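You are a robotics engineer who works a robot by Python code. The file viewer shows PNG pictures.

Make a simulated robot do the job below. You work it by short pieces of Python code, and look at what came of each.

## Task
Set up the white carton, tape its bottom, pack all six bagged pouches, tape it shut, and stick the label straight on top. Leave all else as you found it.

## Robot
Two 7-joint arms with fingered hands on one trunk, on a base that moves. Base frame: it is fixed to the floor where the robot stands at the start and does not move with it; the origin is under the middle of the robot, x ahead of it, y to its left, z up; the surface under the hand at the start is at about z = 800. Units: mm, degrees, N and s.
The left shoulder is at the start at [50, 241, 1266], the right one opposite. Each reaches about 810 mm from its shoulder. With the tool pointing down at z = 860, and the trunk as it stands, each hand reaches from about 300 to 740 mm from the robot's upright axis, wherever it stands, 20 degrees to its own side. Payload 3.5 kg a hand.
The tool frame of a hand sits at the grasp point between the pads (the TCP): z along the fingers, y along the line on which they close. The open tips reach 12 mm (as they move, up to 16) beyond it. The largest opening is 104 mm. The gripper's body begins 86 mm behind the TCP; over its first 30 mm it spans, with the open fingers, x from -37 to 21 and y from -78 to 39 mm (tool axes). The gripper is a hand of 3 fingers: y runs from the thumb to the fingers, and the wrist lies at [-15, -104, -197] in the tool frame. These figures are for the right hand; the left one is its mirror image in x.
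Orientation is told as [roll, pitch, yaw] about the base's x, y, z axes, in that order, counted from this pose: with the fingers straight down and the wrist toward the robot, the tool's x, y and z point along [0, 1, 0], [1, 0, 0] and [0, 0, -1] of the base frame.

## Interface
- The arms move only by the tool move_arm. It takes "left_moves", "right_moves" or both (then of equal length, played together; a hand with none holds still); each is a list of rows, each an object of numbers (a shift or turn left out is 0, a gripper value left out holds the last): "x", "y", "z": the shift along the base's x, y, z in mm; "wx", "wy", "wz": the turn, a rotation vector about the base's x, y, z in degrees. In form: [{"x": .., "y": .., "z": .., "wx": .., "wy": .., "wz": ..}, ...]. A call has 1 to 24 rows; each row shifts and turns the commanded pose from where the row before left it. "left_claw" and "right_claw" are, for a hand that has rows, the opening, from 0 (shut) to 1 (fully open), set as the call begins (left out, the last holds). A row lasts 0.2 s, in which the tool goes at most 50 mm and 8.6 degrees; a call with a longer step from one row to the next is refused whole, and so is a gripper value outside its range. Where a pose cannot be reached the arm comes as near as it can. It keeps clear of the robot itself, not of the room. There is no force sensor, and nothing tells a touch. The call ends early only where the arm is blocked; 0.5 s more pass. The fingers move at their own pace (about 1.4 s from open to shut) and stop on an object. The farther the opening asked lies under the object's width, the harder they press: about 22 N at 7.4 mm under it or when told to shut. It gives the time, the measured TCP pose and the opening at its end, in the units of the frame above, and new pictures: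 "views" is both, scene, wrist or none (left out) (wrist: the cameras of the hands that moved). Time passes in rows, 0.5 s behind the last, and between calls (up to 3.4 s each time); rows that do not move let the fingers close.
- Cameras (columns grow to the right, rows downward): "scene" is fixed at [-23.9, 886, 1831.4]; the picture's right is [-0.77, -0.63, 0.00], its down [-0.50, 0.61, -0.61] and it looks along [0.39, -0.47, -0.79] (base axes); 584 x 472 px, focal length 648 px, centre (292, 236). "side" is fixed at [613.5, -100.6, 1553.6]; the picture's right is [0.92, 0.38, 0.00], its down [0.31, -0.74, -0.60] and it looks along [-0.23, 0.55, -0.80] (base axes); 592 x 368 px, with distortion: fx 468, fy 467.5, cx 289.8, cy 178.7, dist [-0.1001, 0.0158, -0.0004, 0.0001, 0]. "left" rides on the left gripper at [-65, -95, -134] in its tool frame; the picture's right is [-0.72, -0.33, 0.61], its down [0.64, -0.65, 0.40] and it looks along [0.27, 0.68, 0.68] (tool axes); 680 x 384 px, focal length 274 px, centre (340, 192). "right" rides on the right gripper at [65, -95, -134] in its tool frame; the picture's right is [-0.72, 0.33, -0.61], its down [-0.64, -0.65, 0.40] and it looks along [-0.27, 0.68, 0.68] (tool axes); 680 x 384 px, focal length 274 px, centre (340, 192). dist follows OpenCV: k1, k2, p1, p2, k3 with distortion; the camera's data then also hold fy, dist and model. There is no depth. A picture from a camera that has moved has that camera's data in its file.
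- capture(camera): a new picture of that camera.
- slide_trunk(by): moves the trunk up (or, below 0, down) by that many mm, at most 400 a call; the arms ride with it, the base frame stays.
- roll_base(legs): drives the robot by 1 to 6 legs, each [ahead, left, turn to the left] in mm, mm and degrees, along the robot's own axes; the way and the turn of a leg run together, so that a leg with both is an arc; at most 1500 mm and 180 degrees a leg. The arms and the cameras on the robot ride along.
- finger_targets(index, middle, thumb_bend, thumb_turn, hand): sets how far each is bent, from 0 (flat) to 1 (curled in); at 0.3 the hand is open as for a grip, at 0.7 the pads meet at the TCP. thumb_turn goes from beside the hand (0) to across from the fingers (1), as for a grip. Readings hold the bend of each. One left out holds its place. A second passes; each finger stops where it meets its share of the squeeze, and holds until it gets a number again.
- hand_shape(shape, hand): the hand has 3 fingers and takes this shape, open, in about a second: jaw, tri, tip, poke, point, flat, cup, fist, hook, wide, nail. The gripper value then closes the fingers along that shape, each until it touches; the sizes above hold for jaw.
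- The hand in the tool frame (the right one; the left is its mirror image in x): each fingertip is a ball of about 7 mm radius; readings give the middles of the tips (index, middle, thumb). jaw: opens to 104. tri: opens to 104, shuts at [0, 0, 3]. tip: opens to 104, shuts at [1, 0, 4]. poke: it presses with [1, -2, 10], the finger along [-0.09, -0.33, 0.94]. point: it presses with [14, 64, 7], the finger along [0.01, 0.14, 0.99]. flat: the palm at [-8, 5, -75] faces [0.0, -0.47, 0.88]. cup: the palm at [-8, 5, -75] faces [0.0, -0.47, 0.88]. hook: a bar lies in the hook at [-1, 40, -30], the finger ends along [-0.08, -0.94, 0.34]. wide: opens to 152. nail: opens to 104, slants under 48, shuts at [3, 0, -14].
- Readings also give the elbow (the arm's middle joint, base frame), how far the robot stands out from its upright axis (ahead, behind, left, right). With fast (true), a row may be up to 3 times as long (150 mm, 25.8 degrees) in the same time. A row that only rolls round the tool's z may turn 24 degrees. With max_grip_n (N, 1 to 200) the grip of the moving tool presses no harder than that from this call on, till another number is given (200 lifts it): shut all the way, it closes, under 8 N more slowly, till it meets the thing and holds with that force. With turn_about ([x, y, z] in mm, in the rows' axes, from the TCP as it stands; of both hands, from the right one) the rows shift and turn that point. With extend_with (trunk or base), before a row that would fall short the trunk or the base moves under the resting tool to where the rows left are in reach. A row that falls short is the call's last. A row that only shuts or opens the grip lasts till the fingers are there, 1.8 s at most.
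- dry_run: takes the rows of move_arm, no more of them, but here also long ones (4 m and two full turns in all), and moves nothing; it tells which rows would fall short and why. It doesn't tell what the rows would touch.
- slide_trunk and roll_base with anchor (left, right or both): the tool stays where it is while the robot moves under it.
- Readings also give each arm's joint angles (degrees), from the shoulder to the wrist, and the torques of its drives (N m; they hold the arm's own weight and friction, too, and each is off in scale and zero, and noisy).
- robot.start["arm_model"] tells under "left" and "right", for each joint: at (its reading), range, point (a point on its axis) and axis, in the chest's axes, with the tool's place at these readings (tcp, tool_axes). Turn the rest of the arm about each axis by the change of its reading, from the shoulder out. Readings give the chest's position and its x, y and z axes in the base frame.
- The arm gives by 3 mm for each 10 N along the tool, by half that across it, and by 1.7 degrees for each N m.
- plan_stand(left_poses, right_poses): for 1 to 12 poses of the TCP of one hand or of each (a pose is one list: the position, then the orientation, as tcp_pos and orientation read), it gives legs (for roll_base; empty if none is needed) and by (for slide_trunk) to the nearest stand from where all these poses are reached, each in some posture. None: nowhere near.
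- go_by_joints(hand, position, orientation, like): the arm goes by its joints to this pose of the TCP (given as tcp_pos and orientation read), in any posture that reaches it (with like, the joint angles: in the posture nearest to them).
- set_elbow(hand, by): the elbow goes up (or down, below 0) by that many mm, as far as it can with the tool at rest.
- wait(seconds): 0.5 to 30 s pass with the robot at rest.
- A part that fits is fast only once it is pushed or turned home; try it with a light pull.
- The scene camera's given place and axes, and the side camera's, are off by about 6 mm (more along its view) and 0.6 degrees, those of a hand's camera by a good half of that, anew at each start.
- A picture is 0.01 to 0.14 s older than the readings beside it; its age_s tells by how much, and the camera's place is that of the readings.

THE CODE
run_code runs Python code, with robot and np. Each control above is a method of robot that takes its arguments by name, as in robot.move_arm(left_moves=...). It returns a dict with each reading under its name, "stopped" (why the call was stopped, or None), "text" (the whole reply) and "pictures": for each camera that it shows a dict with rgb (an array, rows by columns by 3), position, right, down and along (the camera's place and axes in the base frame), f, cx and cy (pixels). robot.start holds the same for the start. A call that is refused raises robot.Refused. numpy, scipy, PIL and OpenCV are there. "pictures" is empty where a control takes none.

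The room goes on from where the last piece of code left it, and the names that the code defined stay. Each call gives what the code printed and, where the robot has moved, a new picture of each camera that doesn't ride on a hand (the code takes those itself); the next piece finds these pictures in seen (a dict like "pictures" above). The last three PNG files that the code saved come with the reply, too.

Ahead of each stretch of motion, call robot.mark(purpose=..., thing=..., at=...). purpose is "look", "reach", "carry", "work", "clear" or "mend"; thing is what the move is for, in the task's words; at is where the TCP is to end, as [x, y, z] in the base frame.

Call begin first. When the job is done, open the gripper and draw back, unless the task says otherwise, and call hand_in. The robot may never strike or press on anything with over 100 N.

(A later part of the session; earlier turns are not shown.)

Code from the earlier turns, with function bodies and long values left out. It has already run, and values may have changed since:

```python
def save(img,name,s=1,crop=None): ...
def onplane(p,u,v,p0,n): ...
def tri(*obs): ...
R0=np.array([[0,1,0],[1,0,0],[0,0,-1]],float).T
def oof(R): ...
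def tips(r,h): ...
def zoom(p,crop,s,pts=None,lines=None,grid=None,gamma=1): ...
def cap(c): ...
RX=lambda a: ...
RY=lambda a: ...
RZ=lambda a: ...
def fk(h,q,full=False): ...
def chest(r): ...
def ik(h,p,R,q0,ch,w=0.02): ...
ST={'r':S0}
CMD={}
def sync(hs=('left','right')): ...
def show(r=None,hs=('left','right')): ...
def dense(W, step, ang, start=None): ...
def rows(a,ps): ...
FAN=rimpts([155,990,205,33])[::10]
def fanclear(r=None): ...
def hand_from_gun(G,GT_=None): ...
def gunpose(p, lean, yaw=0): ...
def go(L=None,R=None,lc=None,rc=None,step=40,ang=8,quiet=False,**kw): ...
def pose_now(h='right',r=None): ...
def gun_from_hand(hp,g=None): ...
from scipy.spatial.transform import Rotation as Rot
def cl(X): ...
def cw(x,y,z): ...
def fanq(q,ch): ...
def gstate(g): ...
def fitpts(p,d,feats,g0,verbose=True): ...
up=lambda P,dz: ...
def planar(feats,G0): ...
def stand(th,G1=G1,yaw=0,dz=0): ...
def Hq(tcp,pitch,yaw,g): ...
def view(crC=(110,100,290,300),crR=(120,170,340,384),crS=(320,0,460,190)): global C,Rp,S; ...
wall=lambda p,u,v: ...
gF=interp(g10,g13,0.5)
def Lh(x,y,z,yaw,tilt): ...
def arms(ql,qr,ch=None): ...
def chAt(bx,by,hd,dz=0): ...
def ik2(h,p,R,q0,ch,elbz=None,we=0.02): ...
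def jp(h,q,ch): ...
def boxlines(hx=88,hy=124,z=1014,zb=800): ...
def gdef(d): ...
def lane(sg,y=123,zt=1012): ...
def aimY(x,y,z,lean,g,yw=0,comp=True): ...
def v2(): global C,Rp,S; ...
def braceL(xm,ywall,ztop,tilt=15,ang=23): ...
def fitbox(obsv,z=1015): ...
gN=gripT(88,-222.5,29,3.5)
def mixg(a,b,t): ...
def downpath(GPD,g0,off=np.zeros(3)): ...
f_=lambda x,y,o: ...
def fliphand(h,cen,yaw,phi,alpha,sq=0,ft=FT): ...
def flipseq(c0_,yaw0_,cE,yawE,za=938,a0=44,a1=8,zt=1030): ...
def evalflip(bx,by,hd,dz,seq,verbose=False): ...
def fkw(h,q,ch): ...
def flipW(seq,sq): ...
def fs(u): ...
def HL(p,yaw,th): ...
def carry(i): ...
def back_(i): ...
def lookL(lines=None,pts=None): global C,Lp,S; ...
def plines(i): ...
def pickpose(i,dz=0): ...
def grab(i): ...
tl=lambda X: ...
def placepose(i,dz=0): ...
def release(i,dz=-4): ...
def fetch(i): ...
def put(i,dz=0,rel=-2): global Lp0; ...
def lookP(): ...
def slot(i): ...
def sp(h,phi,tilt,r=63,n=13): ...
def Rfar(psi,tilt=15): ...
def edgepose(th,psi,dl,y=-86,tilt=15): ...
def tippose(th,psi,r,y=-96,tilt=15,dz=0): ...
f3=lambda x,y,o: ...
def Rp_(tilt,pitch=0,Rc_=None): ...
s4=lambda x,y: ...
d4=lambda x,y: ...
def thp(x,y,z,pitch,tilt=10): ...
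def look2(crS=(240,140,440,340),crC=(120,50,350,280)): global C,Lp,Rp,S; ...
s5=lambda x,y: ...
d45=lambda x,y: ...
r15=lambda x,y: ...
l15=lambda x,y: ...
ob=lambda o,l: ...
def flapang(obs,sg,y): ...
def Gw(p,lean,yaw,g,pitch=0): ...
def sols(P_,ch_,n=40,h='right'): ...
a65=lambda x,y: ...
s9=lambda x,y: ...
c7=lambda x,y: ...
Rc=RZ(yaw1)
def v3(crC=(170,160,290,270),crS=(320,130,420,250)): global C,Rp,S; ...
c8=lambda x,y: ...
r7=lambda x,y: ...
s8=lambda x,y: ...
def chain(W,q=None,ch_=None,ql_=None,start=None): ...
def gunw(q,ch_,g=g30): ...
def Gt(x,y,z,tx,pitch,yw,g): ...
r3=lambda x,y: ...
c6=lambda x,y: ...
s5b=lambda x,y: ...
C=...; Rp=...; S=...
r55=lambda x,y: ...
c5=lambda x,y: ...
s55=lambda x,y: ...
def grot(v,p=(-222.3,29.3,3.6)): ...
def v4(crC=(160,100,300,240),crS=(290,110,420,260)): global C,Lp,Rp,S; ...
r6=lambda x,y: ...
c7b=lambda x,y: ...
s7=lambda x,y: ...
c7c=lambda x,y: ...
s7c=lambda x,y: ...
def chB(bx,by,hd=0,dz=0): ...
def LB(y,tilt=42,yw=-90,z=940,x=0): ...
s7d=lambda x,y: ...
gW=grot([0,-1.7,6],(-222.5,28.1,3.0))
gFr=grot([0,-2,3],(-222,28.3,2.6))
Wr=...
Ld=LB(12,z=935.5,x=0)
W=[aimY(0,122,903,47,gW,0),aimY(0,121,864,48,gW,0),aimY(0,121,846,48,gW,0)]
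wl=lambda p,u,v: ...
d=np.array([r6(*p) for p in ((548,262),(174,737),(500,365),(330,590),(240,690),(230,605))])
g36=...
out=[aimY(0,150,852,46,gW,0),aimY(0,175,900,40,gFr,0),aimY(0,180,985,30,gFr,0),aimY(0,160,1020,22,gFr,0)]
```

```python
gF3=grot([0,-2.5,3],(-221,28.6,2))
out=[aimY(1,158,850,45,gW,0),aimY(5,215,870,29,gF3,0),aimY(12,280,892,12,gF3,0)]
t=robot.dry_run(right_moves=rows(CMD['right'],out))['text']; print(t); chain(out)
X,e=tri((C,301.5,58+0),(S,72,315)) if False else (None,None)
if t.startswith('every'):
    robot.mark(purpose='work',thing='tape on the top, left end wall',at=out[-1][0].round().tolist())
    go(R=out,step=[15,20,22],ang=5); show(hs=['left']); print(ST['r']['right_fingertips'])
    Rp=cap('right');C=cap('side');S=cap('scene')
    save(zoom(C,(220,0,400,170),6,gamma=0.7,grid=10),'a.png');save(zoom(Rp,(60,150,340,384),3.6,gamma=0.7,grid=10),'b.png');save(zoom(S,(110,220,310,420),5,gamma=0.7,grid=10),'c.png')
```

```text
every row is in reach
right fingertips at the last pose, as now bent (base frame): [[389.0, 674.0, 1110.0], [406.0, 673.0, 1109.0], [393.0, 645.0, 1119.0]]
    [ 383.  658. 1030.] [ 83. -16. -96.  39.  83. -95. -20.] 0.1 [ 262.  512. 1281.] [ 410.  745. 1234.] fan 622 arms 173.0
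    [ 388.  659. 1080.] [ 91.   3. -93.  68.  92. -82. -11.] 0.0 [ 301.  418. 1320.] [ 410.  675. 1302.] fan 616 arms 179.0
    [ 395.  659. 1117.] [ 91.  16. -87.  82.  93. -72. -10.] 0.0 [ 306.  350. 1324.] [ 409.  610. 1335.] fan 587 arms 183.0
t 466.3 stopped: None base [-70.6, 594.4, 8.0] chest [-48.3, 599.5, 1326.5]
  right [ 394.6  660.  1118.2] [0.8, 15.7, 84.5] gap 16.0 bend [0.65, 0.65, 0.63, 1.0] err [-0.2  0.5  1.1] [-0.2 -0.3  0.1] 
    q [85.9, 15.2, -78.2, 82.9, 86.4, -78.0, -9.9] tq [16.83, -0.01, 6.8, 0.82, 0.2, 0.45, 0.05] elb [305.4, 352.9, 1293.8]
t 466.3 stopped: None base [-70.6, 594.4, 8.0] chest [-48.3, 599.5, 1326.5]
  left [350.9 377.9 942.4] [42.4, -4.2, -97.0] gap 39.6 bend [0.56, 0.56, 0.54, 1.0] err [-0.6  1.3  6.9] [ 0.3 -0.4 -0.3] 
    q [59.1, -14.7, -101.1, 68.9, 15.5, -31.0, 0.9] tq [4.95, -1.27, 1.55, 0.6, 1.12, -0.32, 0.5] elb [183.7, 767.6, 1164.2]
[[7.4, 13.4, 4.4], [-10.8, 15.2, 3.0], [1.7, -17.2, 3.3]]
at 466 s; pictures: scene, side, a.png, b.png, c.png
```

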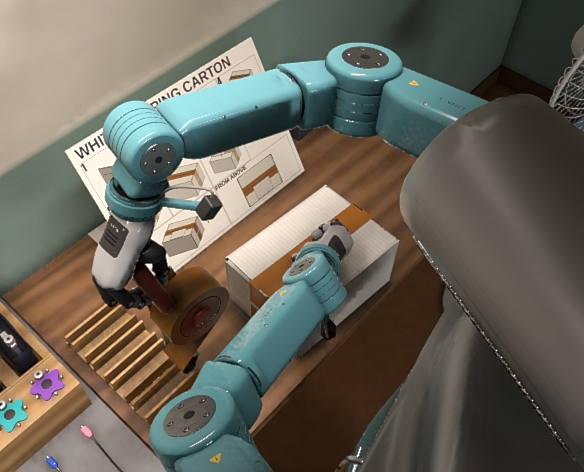

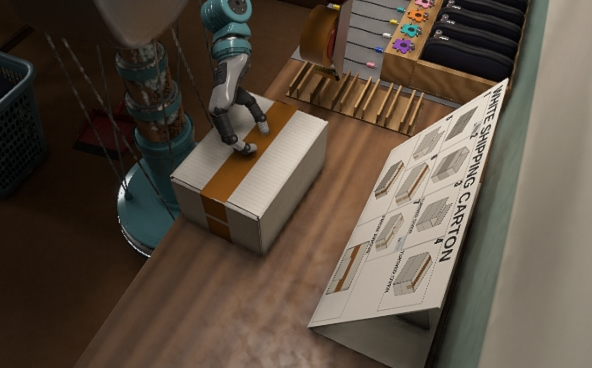

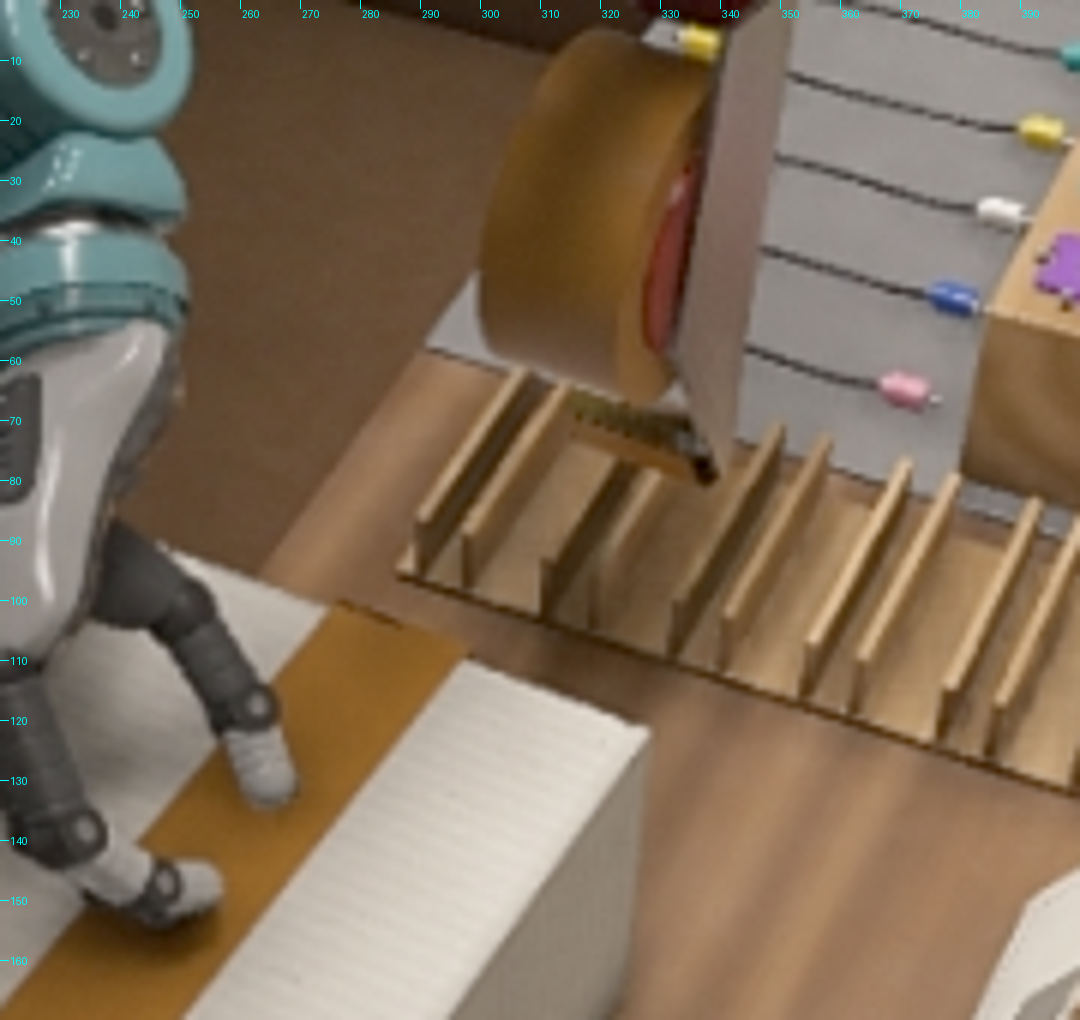

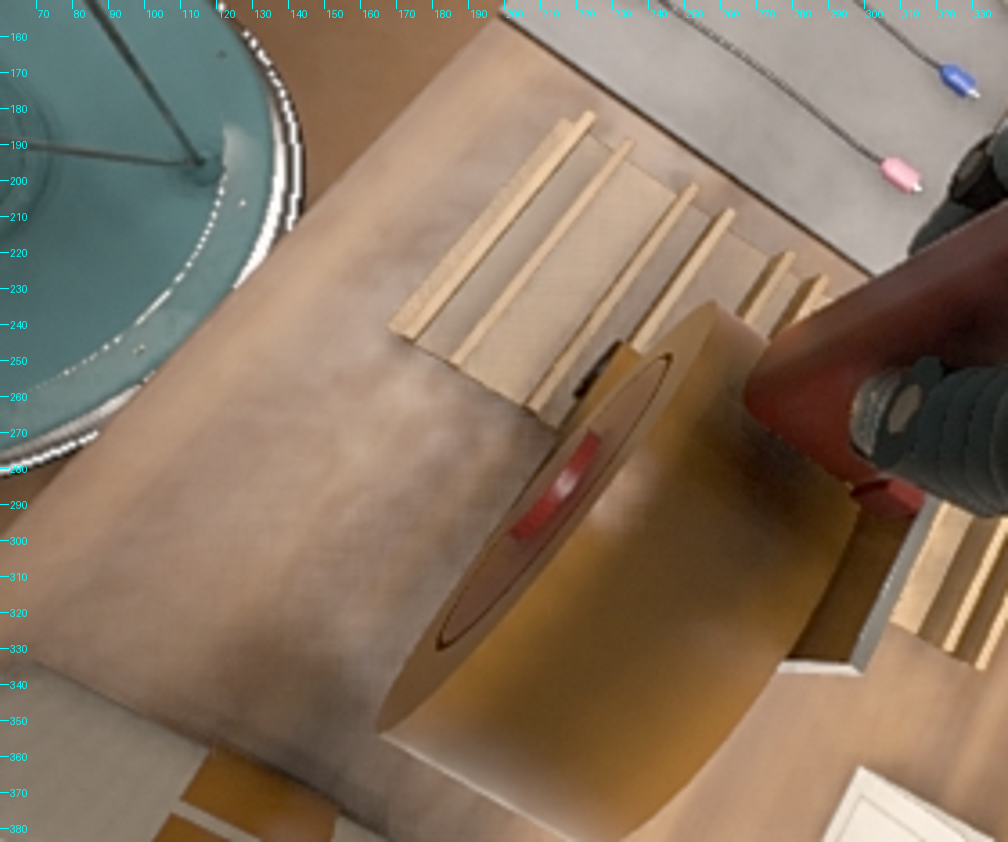

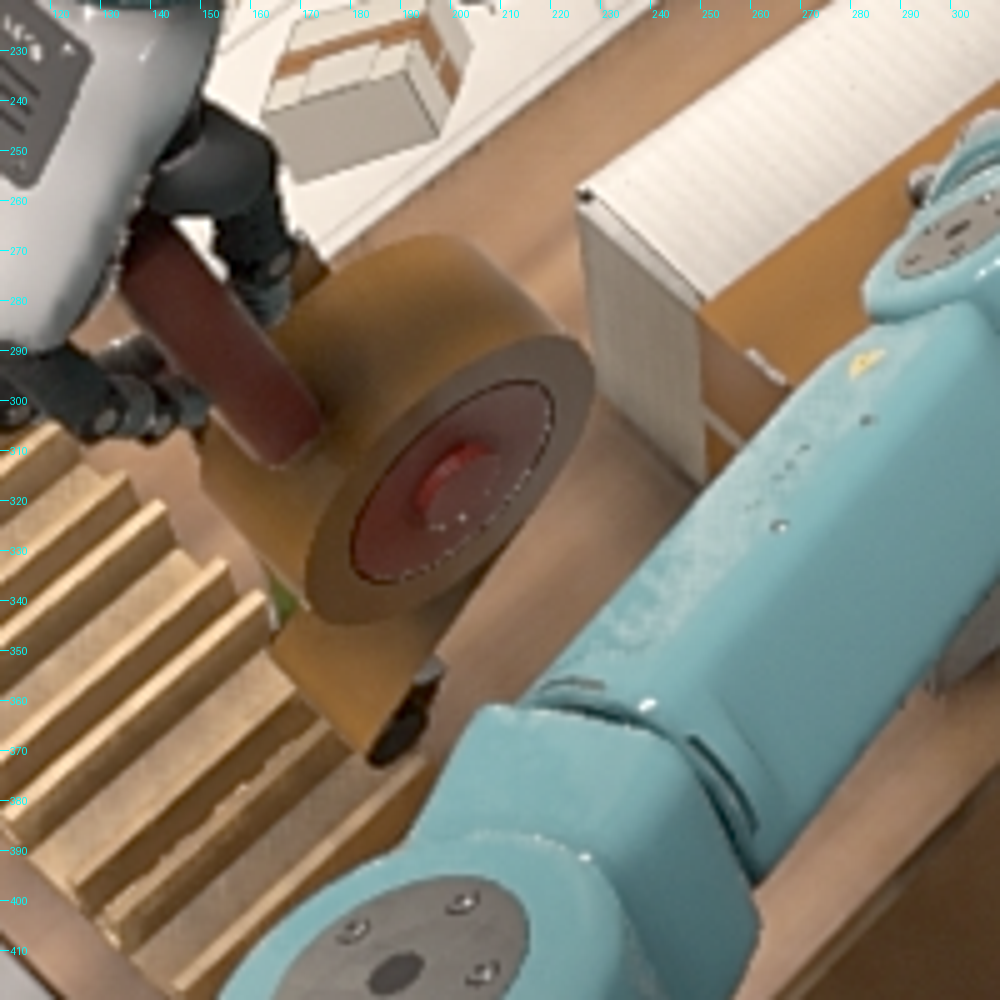

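```python
ch0=chest(ST['r']); ch0=(ch0[0]+[0,0,2],ch0[1]); bnow=np.array(ST['r']['robot x, y, heading'])
def Rlab(phi,yaw,flip=False):
    R=RY(-(90-phi))@(RZ(180)@R0 if flip else R0); return RZ(yaw)@R
GP2=(np.array([531.,-44,827]),RZ(7)@np.eye(3))
Wd=downpath(GP2,gF3)
for b in ((-45,400,0),(-45,440,0),(-60,370,0)):
    ch_=chB(*b); print('base',b)
    q=np.array([30,15,10,100,-20,-100,60.])
    for P_ in Wd[::2]:
        for k in range(2): q,e=ik('right',*P_,q,ch_)
        print('   gun',P_[0].round(),q.round(),'%.1f'%e,*jp('right',q,ch_),fanq(q,ch_)[0])
    for nm,P_ in (('pick34',(np.array([588,24,875.]),Rlab(34,0))),('place38',(cw(-42,-45,947),Rlab(38,83.3))),('pickflip',(np.array([588,24,875.]),Rlab(12,0,True))),('placeflip',(cw(-42,-45,965),Rlab(20,83.3,True))),('pickedge',(np.array([592,24,877.]),RZ(90)@R0)),('pickedge-',(np.array([592,24,877.]),RZ(-90)@R0)),('placeedge',(cw(-42,-42,940),Rc@R0))):
        ss=[s for s in sols(P_,ch_,10) if s[0]>-30 and s[1]<90]
        for s in ss[:3]: print('   ',nm,s.round(),*jp('right',s,ch_),fanq(s,ch_)[0])
        if not ss: print('   ',nm,'none')
```

```text
base (-45, 400, 0)
   gun [ 530.  -15. 1074.] [ 51.   0.  17.  76. -41. -99.  54.] 0.0 [ 241.  150. 1148.] [ 478.   71. 1274.] 337
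   gun [ 455.  -25. 1025.] [ 22.   1.  21. 110. -23. -88.  61.] 0.0 [ 120.  148. 1051.] [ 337.   54. 1199.] 282
   gun [376. -34. 970.] [-12.   2.  24. 121.  -8. -51.  82.] 0.0 [ -55.  140. 1030.] [ 201.   41. 1087.] 212
   gun [346. -38. 933.] [-22.  -0.  25. 113. -10. -25.  94.] 0.0 [-103.  150. 1042.] [ 151.   38. 1015.] 201
   gun [323. -40. 891.] [-21.  -5.  29.  96.  -6.   3.  93.] 0.0 [-102.  172. 1042.] [117.  36. 934.] 211
   gun [307. -42. 830.] [-12.   1.  28.  59.   4.  42.  94.] 0.0 [ -54.  142. 1030.] [ 97.  35. 820.] 242
    pick34 none
    place38 [  2.  19. -10.  89. 109. -74. -95.] [  20.   69. 1040.] [293. 105. 986.] 250
    place38 [  61.   47. -115.   89. -151.  -49. -159.] [ 181.  -41. 1197.] [293. 105. 986.] 176
    place38 [ 38.  49. -81.  89.  -2.  46.  43.] [ 126.  -48. 1151.] [292. 105. 986.] 157
    pickflip [  60.   41.  -97.   58.   36.  -19. -119.] [ 202.  -14. 1190.] [ 417.   39. 1018.] 197
    pickflip [  38.   36.  -49.   58. -144.   31.   24.] [ 162.    3. 1128.] [ 417.   39. 1018.] 186
    pickflip [  31.   27.  -26.   58. -149.   37.    8.] [ 149.   33. 1098.] [ 417.   39. 1018.] 205
    placeflip [ 11.  33. -30. 121.  56. -81. 140.] [  57.    7. 1073.] [ 271.  178. 1131.] 219
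    placeflip [  59.   54.  -92.  121. -114.   44.  -17.] [ 163.  -66. 1215.] [ 271.  178. 1131.] 166
    pickedge none
    pickedge- none
    placeedge [  -4.   -0.  -36.  125.  152.   90. -146.] [ -14.  181. 1025.] [ 198.  325. 1137.] 397
    placeedge [  68.   25. -109.  125.   20.  -96.  114.] [ 251.   57. 1199.] [ 198.  325. 1137.] 273
    placeedge [  85.   17. -126.  125. -150.   88.  -49.] [ 288.   96. 1270.] [ 198.  325. 1137.] 349
base (-45, 440, 0)
   gun [ 530.  -15. 1074.] [ 52.   6.  18.  73. -37. -97.  53.] 0.0 [ 242.  161. 1154.] [ 478.   71. 1274.] 349
   gun [ 455.  -25. 1025.] [ 24.   3.  26. 107. -20. -86.  56.] 0.0 [ 128.  173. 1056.] [ 337.   54. 1199.] 291
   gun [376. -34. 970.] [ -8.   2.  32. 117.   1. -50.  71.] 0.0 [ -37.  176. 1028.] [ 201.   41. 1087.] 212
   gun [346. -38. 933.] [-19.   2.  31. 109.   6. -24.  80.] 0.0 [ -90.  177. 1039.] [ 151.   37. 1015.] 201
   gun [323. -40. 891.] [-21.   3.  29.  92.  10.   3.  83.] 0.0 [-102.  173. 1043.] [117.  36. 934.] 211
   gun [307. -42. 830.] [-11.   9.  23.  54.  12.  43.  94.] 0.0 [ -47.  144. 1034.] [ 97.  35. 820.] 242
    pick34 none
    place38 [  2.  27. -13.  87. 118. -74. -99.] [  23.   71. 1055.] [293. 105. 986.] 251
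    place38 [  4.  31. -19.  87. -56.  69.  78.] [  29.   53. 1065.] [292. 105. 986.] 241
    place38 [ 21.  49. -56.  87. -22.  54.  57.] [  81.  -11. 1128.] [292. 105. 986.] 197
    pickflip [  77.   34. -143.   52.  159.    7.  152.] [ 240.   45. 1235.] [ 417.   39. 1018.] 264
    pickflip [ 70.  -4. 122.  53. 148.  40. -98.] [ 270.  198. 1196.] [ 417.   39. 1018.] 302
    pickflip [  50.   42.  -75.   52. -128.   20.   29.] [ 181.   21. 1167.] [ 417.   39. 1018.] 214
    placeflip [  60.   61.  -94.  121. -107.   41.  -26.] [ 141.  -48. 1233.] [ 271.  178. 1131.] 193
    placeflip [  5.  34. -20. 121.  59. -84. 133.] [  34.   40. 1074.] [ 271.  178. 1131.] 257
    placeflip [  39.   59.  -68.  121. -109.   52.  -31.] [ 110.  -44. 1189.] [ 271.  178. 1131.] 182
    pickedge none
    pickedge- none
    placeedge [ -6.   4. -31. 129. -22. -89.  32.] [ -22.  194. 1025.] [ 198.  325. 1137.] 413
    placeedge [  83.   27. -126.  129. -156.   87.  -53.] [ 271.   87. 1265.] [ 198.  325. 1137.] 334
base (-60, 370, 0)
   gun [ 530.  -15. 1074.] [ 53.  -1.  14.  72. -42. -99.  59.] 0.0 [ 232.  130. 1156.] [ 478.   71. 1274.] 319
   gun [ 455.  -25. 1025.] [ 22.  -0.  15. 109. -26. -89.  66.] 0.0 [ 109.  124. 1052.] [ 337.   54. 1199.] 270
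   gun [376. -34. 970.] [-11.   3.  17. 121. -16. -53.  89.] 0.0 [ -65.  109. 1029.] [ 201.   41. 1087.] 212
   gun [346. -38. 933.] [-21.  -0.  19. 113. -23. -27. 105.] 0.0 [-114.  124. 1040.] [ 151.   38. 1015.] 201
   gun [323. -40. 891.] [-19. -10.  29.  97. -18.   3.  99.] 0.0 [-104.  171. 1040.] [117.  36. 934.] 211
   gun [307. -42. 830.] [-10.  -4.  29.  61.   0.  41.  92.] 0.0 [ -60.  136. 1028.] [ 97.  35. 820.] 242
    pick34 none
    place38 [ 50.  44. -98.  87.  14.  44.  32.] [ 153.  -59. 1165.] [292. 105. 986.] 147
    place38 [  6.  18. -16.  87. 109. -69. -96.] [  24.   46. 1040.] [293. 105. 986.] 237
    place38 [  61.   42. -114.   87. -149.  -47. -159.] [ 181.  -51. 1189.] [293. 105. 986.] 163
    pickflip [  56.   36.  -86.   55. -143.   24.   53.] [ 191.  -23. 1172.] [ 417.   39. 1018.] 180
    pickflip [  59.   36.  -94.   55.   37.  -22. -121.] [ 198.  -23. 1181.] [ 417.   39. 1018.] 185
    pickflip [ 70. -14. 118.  55. -30. -35.  87.] [ 252.  178. 1197.] [ 417.   39. 1018.] 301
    placeflip [ 10.  21. -26. 117.  48. -89. 137.] [  46.   34. 1048.] [ 271.  178. 1131.] 244
    placeflip [  26.   39.  -50.  117. -121.   70.  -29.] [  97.  -40. 1106.] [ 271.  178. 1131.] 163
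    placeflip [  60.   48.  -92.  117. -114.   45.  -14.] [ 171.  -72. 1206.] [ 271.  178. 1131.] 155
    pickedge none
    pickedge- none
    placeedge [  3.  -1. -42. 118. -27. -92.  41.] [   7.  153. 1026.] [ 198.  325. 1137.] 363
    placeedge [  72.   18. -111.  118.   26.  -93.  117.] [ 255.   62. 1215.] [ 198.  325. 1137.] 286
    placeedge [   0.   -4.  -39.  118.  150.   90. -143.] [  -8.  170. 1027.] [ 198.  325. 1137.] 384
at 466 s; pictures: none, as the robot has not moved
```

```python
Lh_=(cw(-55,70,1000),Rc@RY(-28)@RZ(-90)@R0)
ch_=chB(-45,420,0); ql=np.array(ST['r']['left_joint angles'])
for k in range(3): ql,e=ik('left',*Lh_,ql,ch_)
print(ql.round(),e,jp('left',ql,ch_))
Wr=[aimY(25,272,940,10,gF3,-4),aimY(45,245,985,8,gF3,-12)]
Wl=[(CMD['left'][0]+[-6,3,22],CMD['left'][1]),Lh_]
t=robot.dry_run(left_moves=rows(CMD['left'],Wl),right_moves=rows(CMD['right'],Wr))['text']; print(t)
b=np.array(ST['r']['robot x, y, heading']); G=gun_from_hand(Wr[-1],gF3)
for s_ in (0,.25,.5,.75,1):
    bb=b[:2]+(np.array([-45,420])-b[:2])*s_; print(cl(np.r_[bb,0]+RZ(-8*s_)@(G[0]-np.r_[b[:2],0])).round())
if t.startswith('every') and e<1:
    robot.mark(purpose='carry',thing='tape gun',at=[315,-40,831])
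    go(Wl,Wr,step=[26,30],ang=8)
    dv=np.array([-45,420.])-b[:2]; th=0-b[2]; A_=RZ(-(b[2]+th/2))[:2,:2]; leg=[*(A_@dv),th]; print(leg)
    r=robot.roll_base(legs=[[float(v) for v in leg]],anchor='left');ST['r']=r; sync(); print(r['text'].split('chest axes')[-1]); show(); print(fanclear())
    Rp=cap('right');C=cap('side');S=cap('scene')
    save(zoom(Rp,(160,210,340,384),5.5,grid=10,gamma=0.6),'a.png');save(zoom(C,(200,40,400,260),4.5,grid=10,gamma=0.6),'c.png');save(zoom(S,(210,110,410,380),4,grid=10,gamma=0.6),'b.png')
```

```text
[ 69.  39. -98. 129.  33. -47.  -1.] 0.005626966537352976 (array([ 226.,  830., 1220.]), array([ 237.,  554., 1181.]))
every row is in reach
left fingertips at the last pose, as now bent (base frame): [[297.0, 416.0, 995.0], [312.0, 416.0, 1002.0], [309.0, 468.0, 998.0]]
right fingertips at the last pose, as now bent (base frame): [[419.0, 620.0, 1204.0], [437.0, 616.0, 1205.0], [416.0, 590.0, 1211.0]]
[ 45. 245. 988.]
[ 58. 185. 988.]
[ 71. 126. 988.]
[ 84.  66. 988.]
[ 95.   6. 988.]
t 468.0 stopped: None base [-70.6, 594.4, 8.0] chest [-47.3, 598.9, 1327.7]
  left [ 304.7  442.4 1000.5] [28.0, 0.0, -96.8] gap 37.9 bend [0.55, 0.56, 0.55, 1.0] err [1.1 1.8 0.5] [ 0.  -0.  -0.1] 
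    q [63.4, -2.8, -89.9, 94.1, 40.1, -52.5, -11.9] tq [11.25, -3.28, 6.18, 2.66, -0.1, 0.48, 0.01] elb [201.9, 834.7, 1178.4]
  right [ 421.4  608.  1211.4] [1.0, 11.6, 72.3] gap 15.7 bend [0.66, 0.65, 0.62, 1.0] err [-0.9  2.3  0.6] [-0.1  0.  -0.2] 
    q [92.9, 24.5, -71.1, 86.6, 90.8, -83.5, -1.9] tq [17.5, -0.64, 6.48, -0.02, 0.16, 0.57, 0.05] elb [303.4, 303.6, 1335.6]
[np.float64(13.372110665676045), np.float64(-175.76093609316294), np.float64(-8.0)]
: [[0.9987, 0.0009, -0.0507], [-0.0009, 1.0, -0.0002], [0.0507, 0.0003, 0.9987]]
t 472.3 stopped: None base [-42.6, 418.9, 0.1] chest [-23.0, 420.2, 1327.9]
  left [ 304.9  439.2 1001.8] [28.0, -0.1, -96.6] gap 37.9 bend [0.55, 0.56, 0.55, 1.0] err [0. 0. 0.] [0. 0. 0.] 
    q [60.1, 39.9, -88.2, 129.3, 36.3, -50.3, -9.3] tq [9.58, 1.14, 5.36, 2.91, -0.18, 0.53, -0.04] elb [207.4, 828.5, 1193.8]
  right [ 444.7  363.4 1211.5] [1.0, 11.8, 64.5] gap 15.7 bend [0.66, 0.65, 0.62, 1.0] err [0. 0. 0.] [0. 0. 0.] 
    q [92.8, 24.4, -71.2, 86.6, 90.7, -83.4, -1.9] tq [17.46, -0.55, 6.71, -0.13, 0.15, 0.5, 0.06] elb [283.7, 78.2, 1335.8]
372
at 472 s; pictures: scene, side, a.png, c.png, b.png
```

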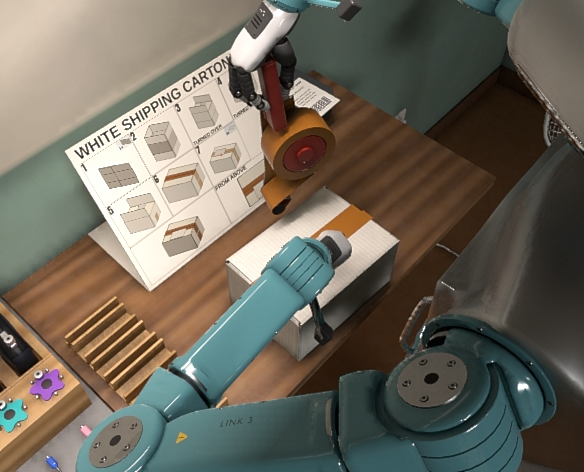

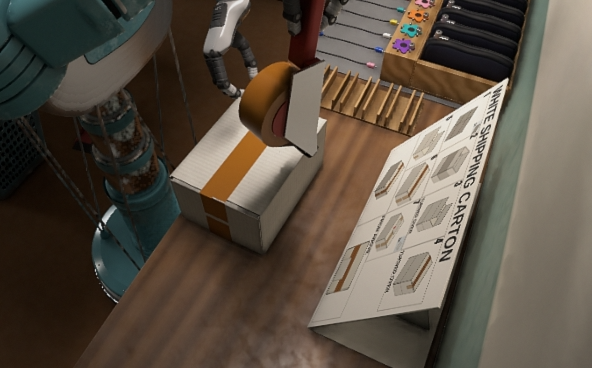

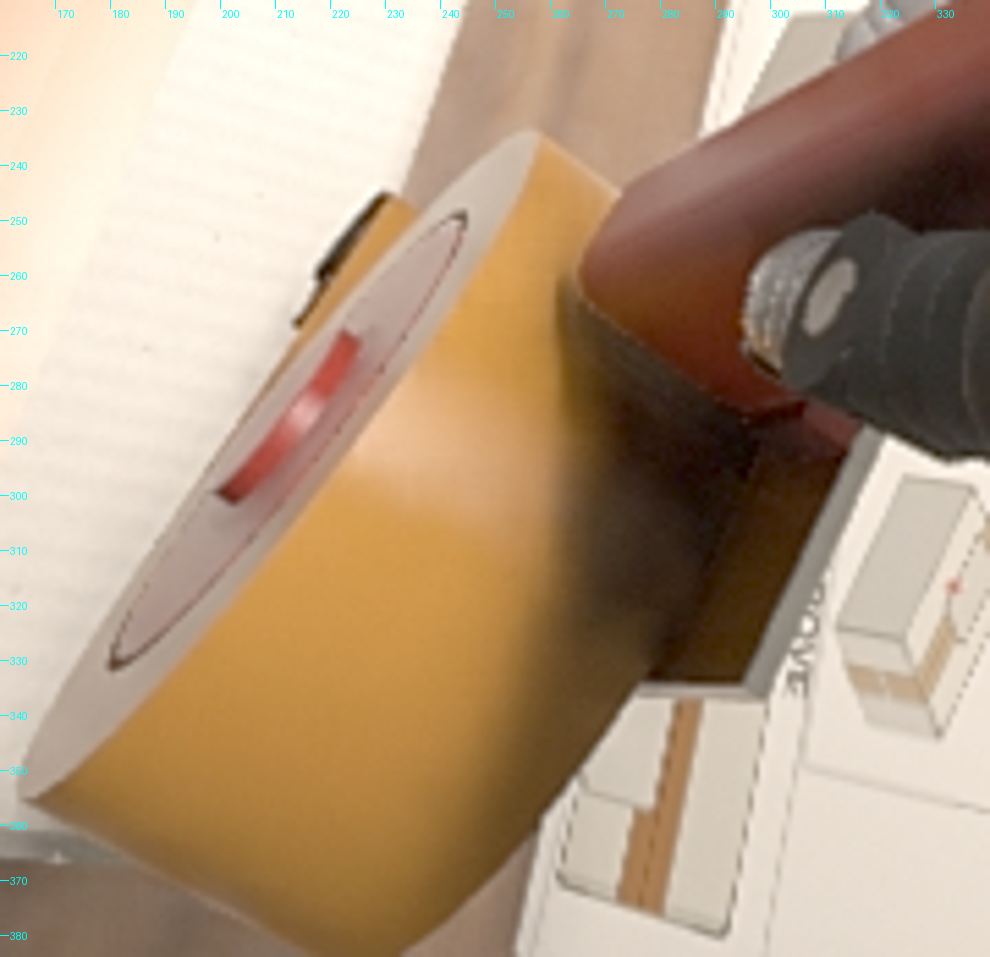

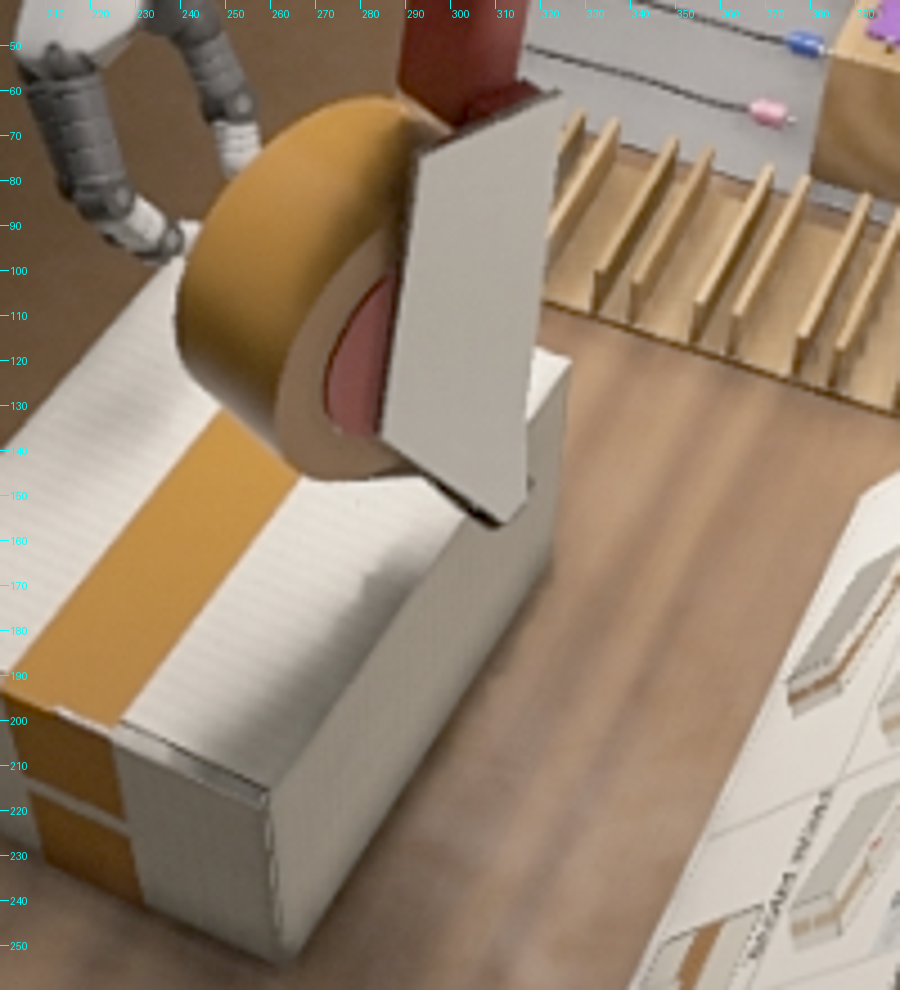

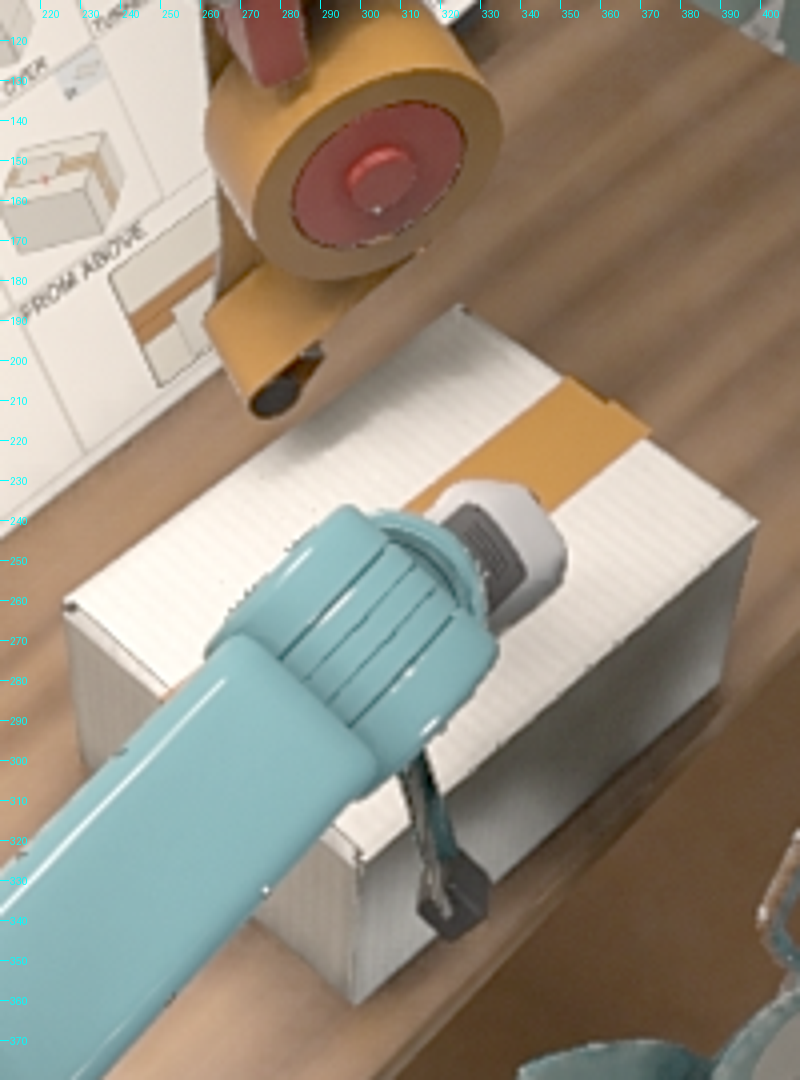

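```python
d=np.array([r55(*p) for p in ((464,212),(112,667),(415,328),(265,525),(170,635),(150,565))])
g37=fitpts(Rp,d,[(Rp,[0,0,27],r55(352,235)),(Rp,[-180.6,71,-26],r55(763,696)),(C,[-180.5,15.7,-25.5],(200+560/4.5,40+93/4.5)),(C,[-180.5,71,-25.5],(200+420/4.5,40+153/4.5)),(C,[-75.5,73,-27],(200+382/4.5,40+440/4.5)),(S,[0,0,27],(210+275/4,110+397/4)),(S,[-105.5,58.2,28.5],(210+383/4,110+181/4))],gF3)
print('vs gF',Rot.from_matrix(g37[1]@gF[1].T).as_rotvec(degrees=True))
GP2=(np.array([527.,-45,827]),RZ(6)@np.eye(3)); Wd=downpath(GP2,g37)
def Gw2(p,tx,pitch,yw,g): return hand_from_gun((np.array(p,float),RY(pitch)@RX(tx)@gunpose([0,0,0],0,yw)[1]),g)
Wt=[Gw2([465,240,975],-3,-6,-62,g37),Gw2([480,120,935],0,-10,-108,g37),Gw2([505,10,885],0,-8,-152,g37)]+Wd[:2]
ch=chest(ST['r'])
def worstfan(P_):
    q=np.array(ST['r']['right_joint angles']); x,Rt,ps,ax=fk('right',q,True); Pw=ch[0]+ps@ch[1].T
    sh=Pw[1]; l1=np.linalg.norm(Pw[3]-Pw[1]); l2=np.linalg.norm(Pw[5]-Pw[3]); w=P_[0]+P_[1]@np.array([-15,-104,-197.])
    dd=np.linalg.norm(w-sh); n=(w-sh)/dd; a=(l1**2-l2**2+dd**2)/(2*dd); rr=np.sqrt(max(0,l1**2-a**2)); u=np.cross(n,[0,0,1]);u/=np.linalg.norm(u);v=np.cross(n,u)
    best=[]
    for t in np.radians(np.arange(0,360,10)):
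        e=sh+a*n+rr*(np.cos(t)*u+np.sin(t)*v); seg=[sh+(e-sh)*k for k in (.6,.8,1)]+[e+(w-e)*k for k in (.2,.4,.6,.8,1)]
        best.append((min(np.linalg.norm(FAN-p,axis=1).min() for p in seg),e))
    m=min(best,key=lambda z:z[0]); return round(m[0]),m[1].round()
for P_ in Wt+Wd[2::2]: print(P_[0].round(),np.round(oof(P_[1])),worstfan(P_))
D_=dense({'right':Wt},45,8.4)['right']; print(len(D_)); print(robot.dry_run(right_moves=rows(CMD['right'],D_[:24]))['text']); print(robot.dry_run(right_moves=rows(CMD['right'],Wt+Wd[2:]))['text'])
```

```text
grip [-223.    28.4    2. ] rot [  0.2 -35.1   4.4] res [ 1.2  0.4  1.2  1.2  0.   1.7 -1.1 -0.  -1.7  0.2  0.4 -1.4 -0.7 -0.5 -1.4 -1.5 -0.1  1.7 -1.5  1.3  0.7  0.3 -0.3  0.  -0.   0.   0. ]
tips in gun [[-217.6   15.5    9.7]
 [-218.8   14.4   -8. ]
 [-221.3   45.1    3.8]]
vs gF [ 0.  -1.7  3.7]
[ 416.  240. 1194.] [-5.  0. 29.] (227, array([ 213.,  -17., 1247.]))
[ 415.  131. 1150.] [  3.  -5. -17.] (170, array([ 143.,  -57., 1207.]))
[ 463.   36. 1104.] [  7.   0. -61.] (178, array([ 161.,  -43., 1203.]))
[ 527.  -16. 1076.] [  6.   4. -82.] (225, array([ 214.,   -6., 1225.]))
[ 496.  -20. 1048.] [ 14.   4. -82.] (179, array([ 163.,  -34., 1190.]))
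[ 450.  -25. 1027.] [ 26.   3. -81.] (166, array([  87.,  -74., 1188.]))
[371. -33. 971.] [ 49.   1. -81.] (181, array([  31., -112., 1253.]))
[341. -36. 934.] [ 61.   1. -82.] (169, array([  88.,  -99., 1252.]))
[319. -38. 891.] [ 73.   0. -83.] (161, array([ 116.,  -65., 1194.]))
[303. -40. 830.] [ 88.  -0. -83.] (200, array([  93.,    6., 1098.]))
21
every row is in reach
right fingertips at the last pose, as now bent (base frame): [[503.0, -32.0, 1046.0], [487.0, -35.0, 1042.0], [494.0, -3.0, 1047.0]]
right hand would fall short: row 12 (row 12: the arm would meet the robot's body; short by 6.0 mm and 1.0 degrees; another posture of the arm reaches the last pose; with extend_with the robot looks for a place from which the rows are in reach)
right fingertips at the last pose, as now bent (base frame): [[307.0, -52.0, 837.0], [305.0, -53.0, 820.0], [302.0, -22.0, 832.0]]
at 472 s; pictures: scene, side
```

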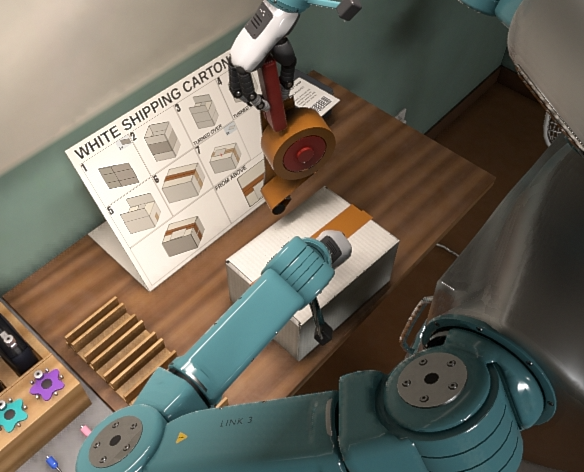

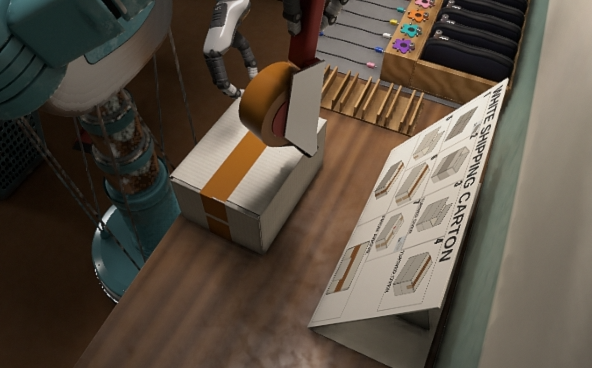

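```python
robot.mark(purpose='carry',thing='tape gun',at=[322,-38,831])
go(R=Wt,step=45,ang=8.4); print(fanclear())
def downpath2(g0,x0=527,x1=546,y0=-45,y1=-42,yaw=6.5):
    W=[]
    for th,dz,t,s_ in ((64,4,0,0),(52,1,0.1,0.1),(40,0,0.3,0.35),(34,0,0.4,0.55),(28,0,0.5,0.75),(22,0,0.6,0.9),(16,0,0.7,1),(8,0,0.8,1),(0,0,0.8,1)):
        G_=(np.array([x0+(x1-x0)*s_,y0+(y1-y0)*s_,827.]),RZ(yaw)); p,R=hand_from_gun(stand(th,G_,0,dz),mixg(g0,gN,t)); W.append((p+[0,0,2.],R))
    return W
print(robot.dry_run(right_moves=rows(CMD['right'],downpath2(g37)))['text'])
Rp=cap('right');C=cap('side');S=cap('scene')
save(zoom(Rp,(160,210,340,384),5.5,grid=10,gamma=0.6),'a.png');save(zoom(Rp,(0,60,260,320),4,grid=10,gamma=0.8),'c.png');save(zoom(S,(270,0,450,180),5.5,grid=10,gamma=0.6),'b.png')
```

```text
t 477.7 stopped: None base [-42.6, 418.8, 0.0] chest [-22.8, 417.9, 1328.5]
  right [ 492.2  -19.8 1047.7] [14.2, 3.5, -81.9] gap 15.3 bend [0.66, 0.65, 0.62, 1.0] err [-3.3 -0.1 -0.6] [-0.3 -0.1 -0. ] 
    q [68.3, 58.0, -71.8, 92.5, 41.4, -91.2, 120.2] tq [14.41, 3.5, 6.76, 1.39, -0.96, 0.25, 0.18] elb [169.4, -62.4, 1260.2]
195
every row is in reach
right fingertips at the last pose, as now bent (base frame): [[325.0, -51.0, 839.0], [324.0, -52.0, 821.0], [320.0, -21.0, 833.0]]
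at 478 s; pictures: scene, side, a.png, c.png, b.png
```

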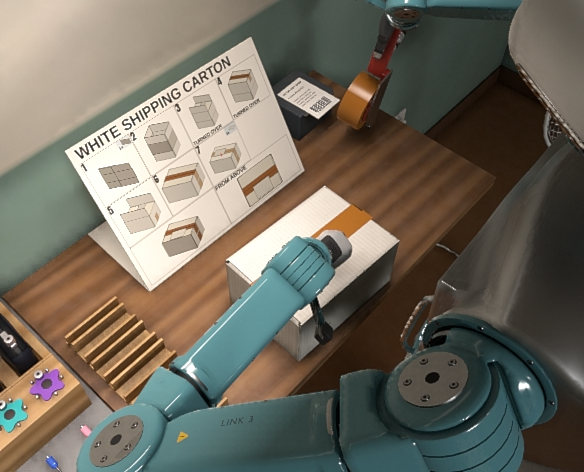

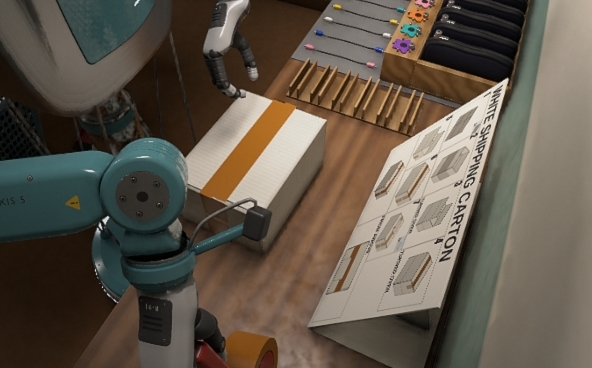

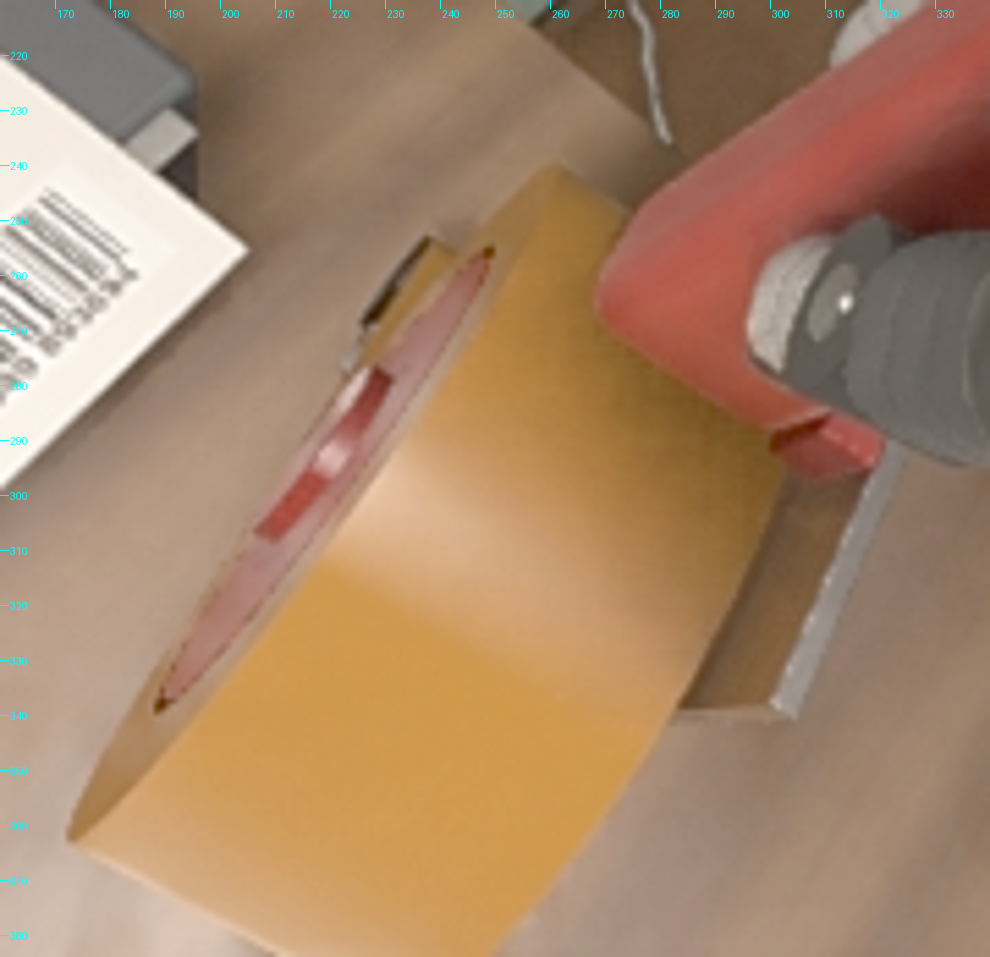

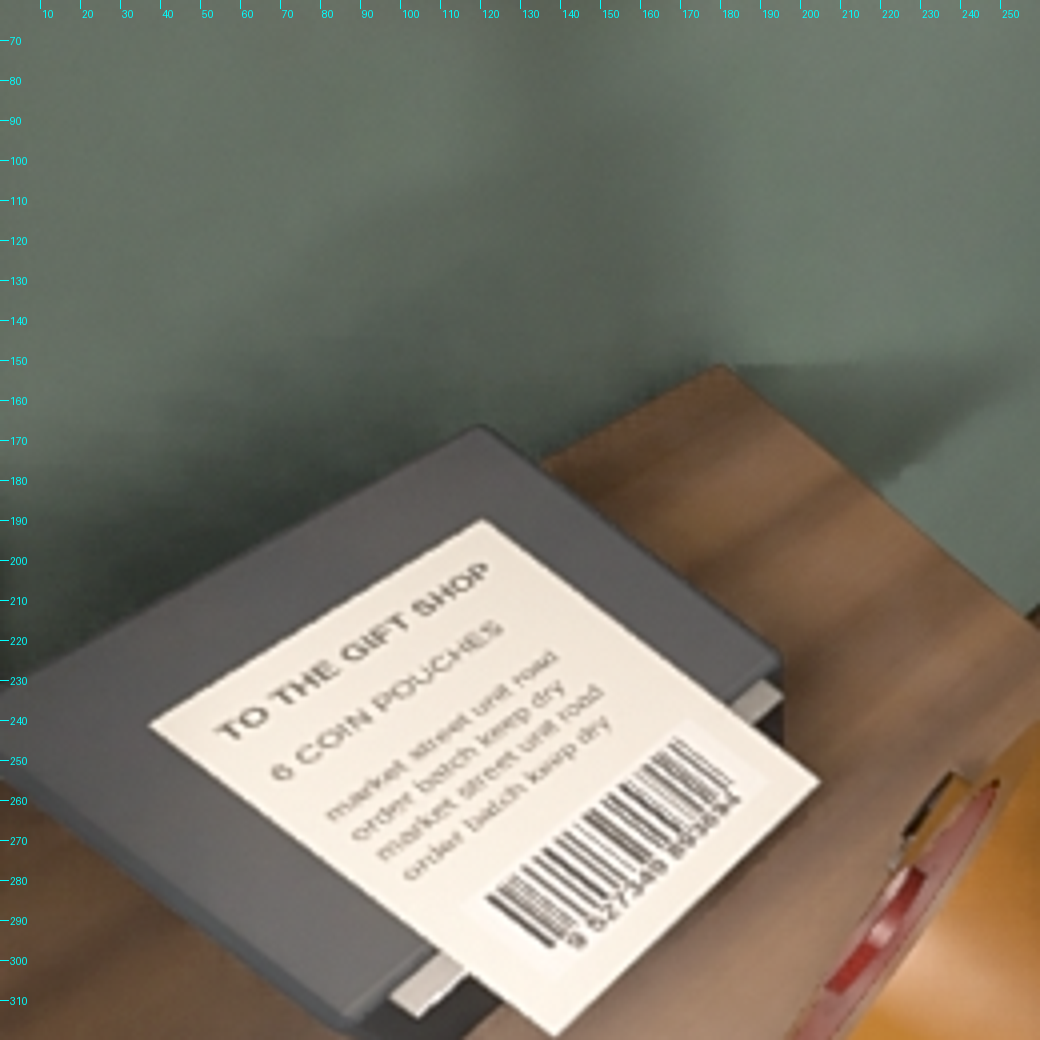

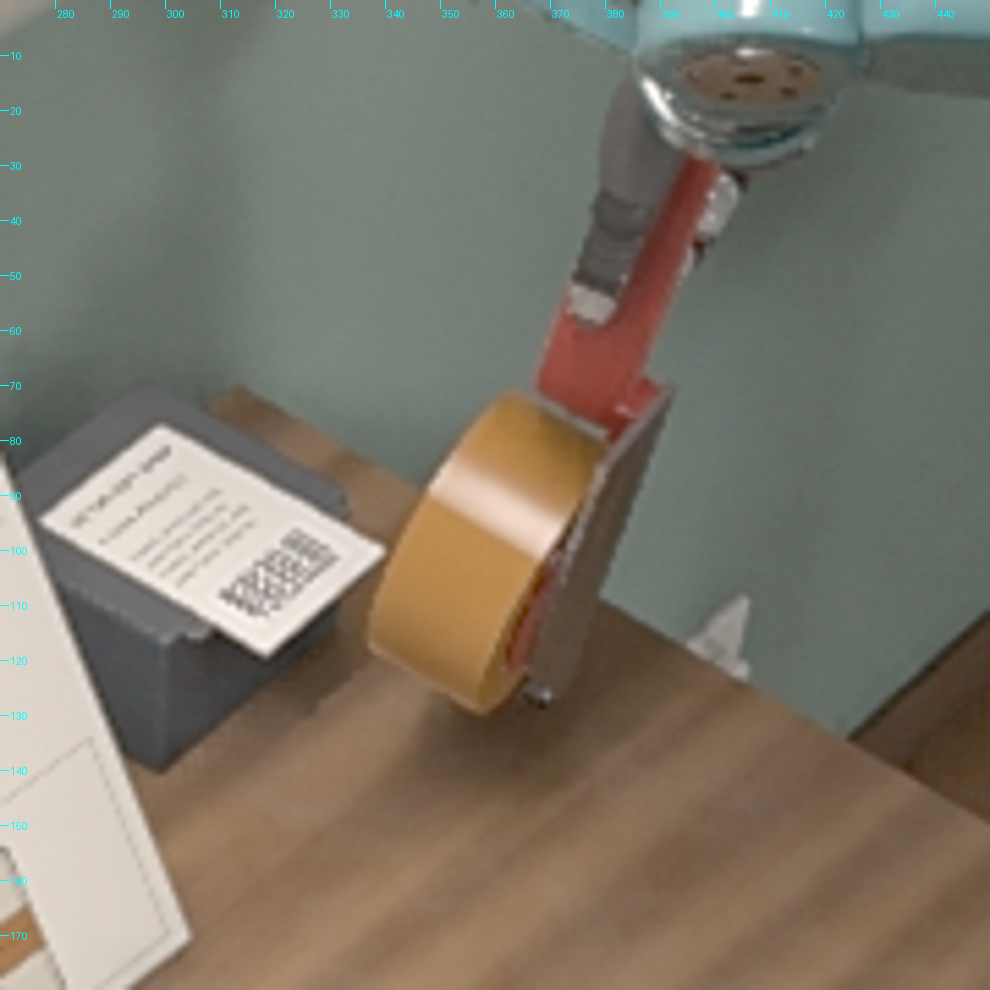

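```python
r4=lambda x,y:(Rp,x/4,60+y/4); s55b=lambda x,y:(S,270+x/5.5,y/5.5)
LC=[]
for a_,b_ in (((149,724),(40,520)),((482,519),(162,424)),((821,782),(386,550)),((555,1036),(265,658))):
    X,e=tri(r4(*a_),s55b(*b_)); LC.append(X); print(X,e)
print('lip',tri(r4(418,1018),s55b(200,641)))
Rp_lab=Rp
d=np.array([r55(*p) for p in ((492,248),(158,711),(440,365),(300,570),(215,665))])
g38=fitpts(Rp,d,[(Rp,[0,0,27],r55(398,282)),(Rp,[-180.6,71,-26],r55(795,716)),(S,[-180.5,15.7,-25.5],s55b(673,385)[1:]),(S,[-180.5,71,-25.5],s55b(603,462)[1:])],g37)
print('vs gF',Rot.from_matrix(g38[1]@gF[1].T).as_rotvec(degrees=True)); G=gun_from_hand(pose_now(),g38); print(G[0],G[1][:,0])
Wd=downpath2(g38); t=robot.dry_run(right_moves=rows(CMD['right'],Wd))['text']; print(t); print([w[0].round().tolist() for w in Wd],CMD['right'][0])
```

```text
[691.   60.1 873.7] [0. 0.]
[690.9 -16.1 873.8] [0.2 0.2]
[576.3 -16.2 872.4] [0. 0.]
[577.3  60.  869. ] [0.2 0.2]
lip (array([600.3,  71.8, 872.4]), array([0.3, 0.3]))
grip [-221.1   27.6    4.6] rot [ -0.  -38.7   3.8] res [ 1.1  0.8  1.3  0.1  0.3 -1.1 -0.2 -1.3 -0.1  0.6 -1.9 -0.3 -0.2  0.   0.2  0.3  0.4  0.  -0.1 -0. ]
tips in gun [[-216.4   14.6   12.6]
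 [-216.    13.8   -5.8]
 [-219.2   44.4    5. ]]
vs gF [ 0.  -5.4  3. ]
[530.3 -42.2 829.2] [ 0.2  0.  -1. ]
every row is in reach
right fingertips at the last pose, as now bent (base frame): [[326.0, -51.0, 840.0], [325.0, -52.0, 822.0], [321.0, -21.0, 834.0]]
[[453.0, -26.0, 1028.0], [413.0, -30.0, 1004.0], [380.0, -33.0, 974.0], [367.0, -34.0, 956.0], [357.0, -35.0, 937.0], [347.0, -36.0, 916.0], [338.0, -37.0, 893.0], [328.0, -38.0, 863.0], [322.0, -39.0, 833.0]] [ 495.5  -19.7 1048.3]
at 478 s; pictures: scene, side
```

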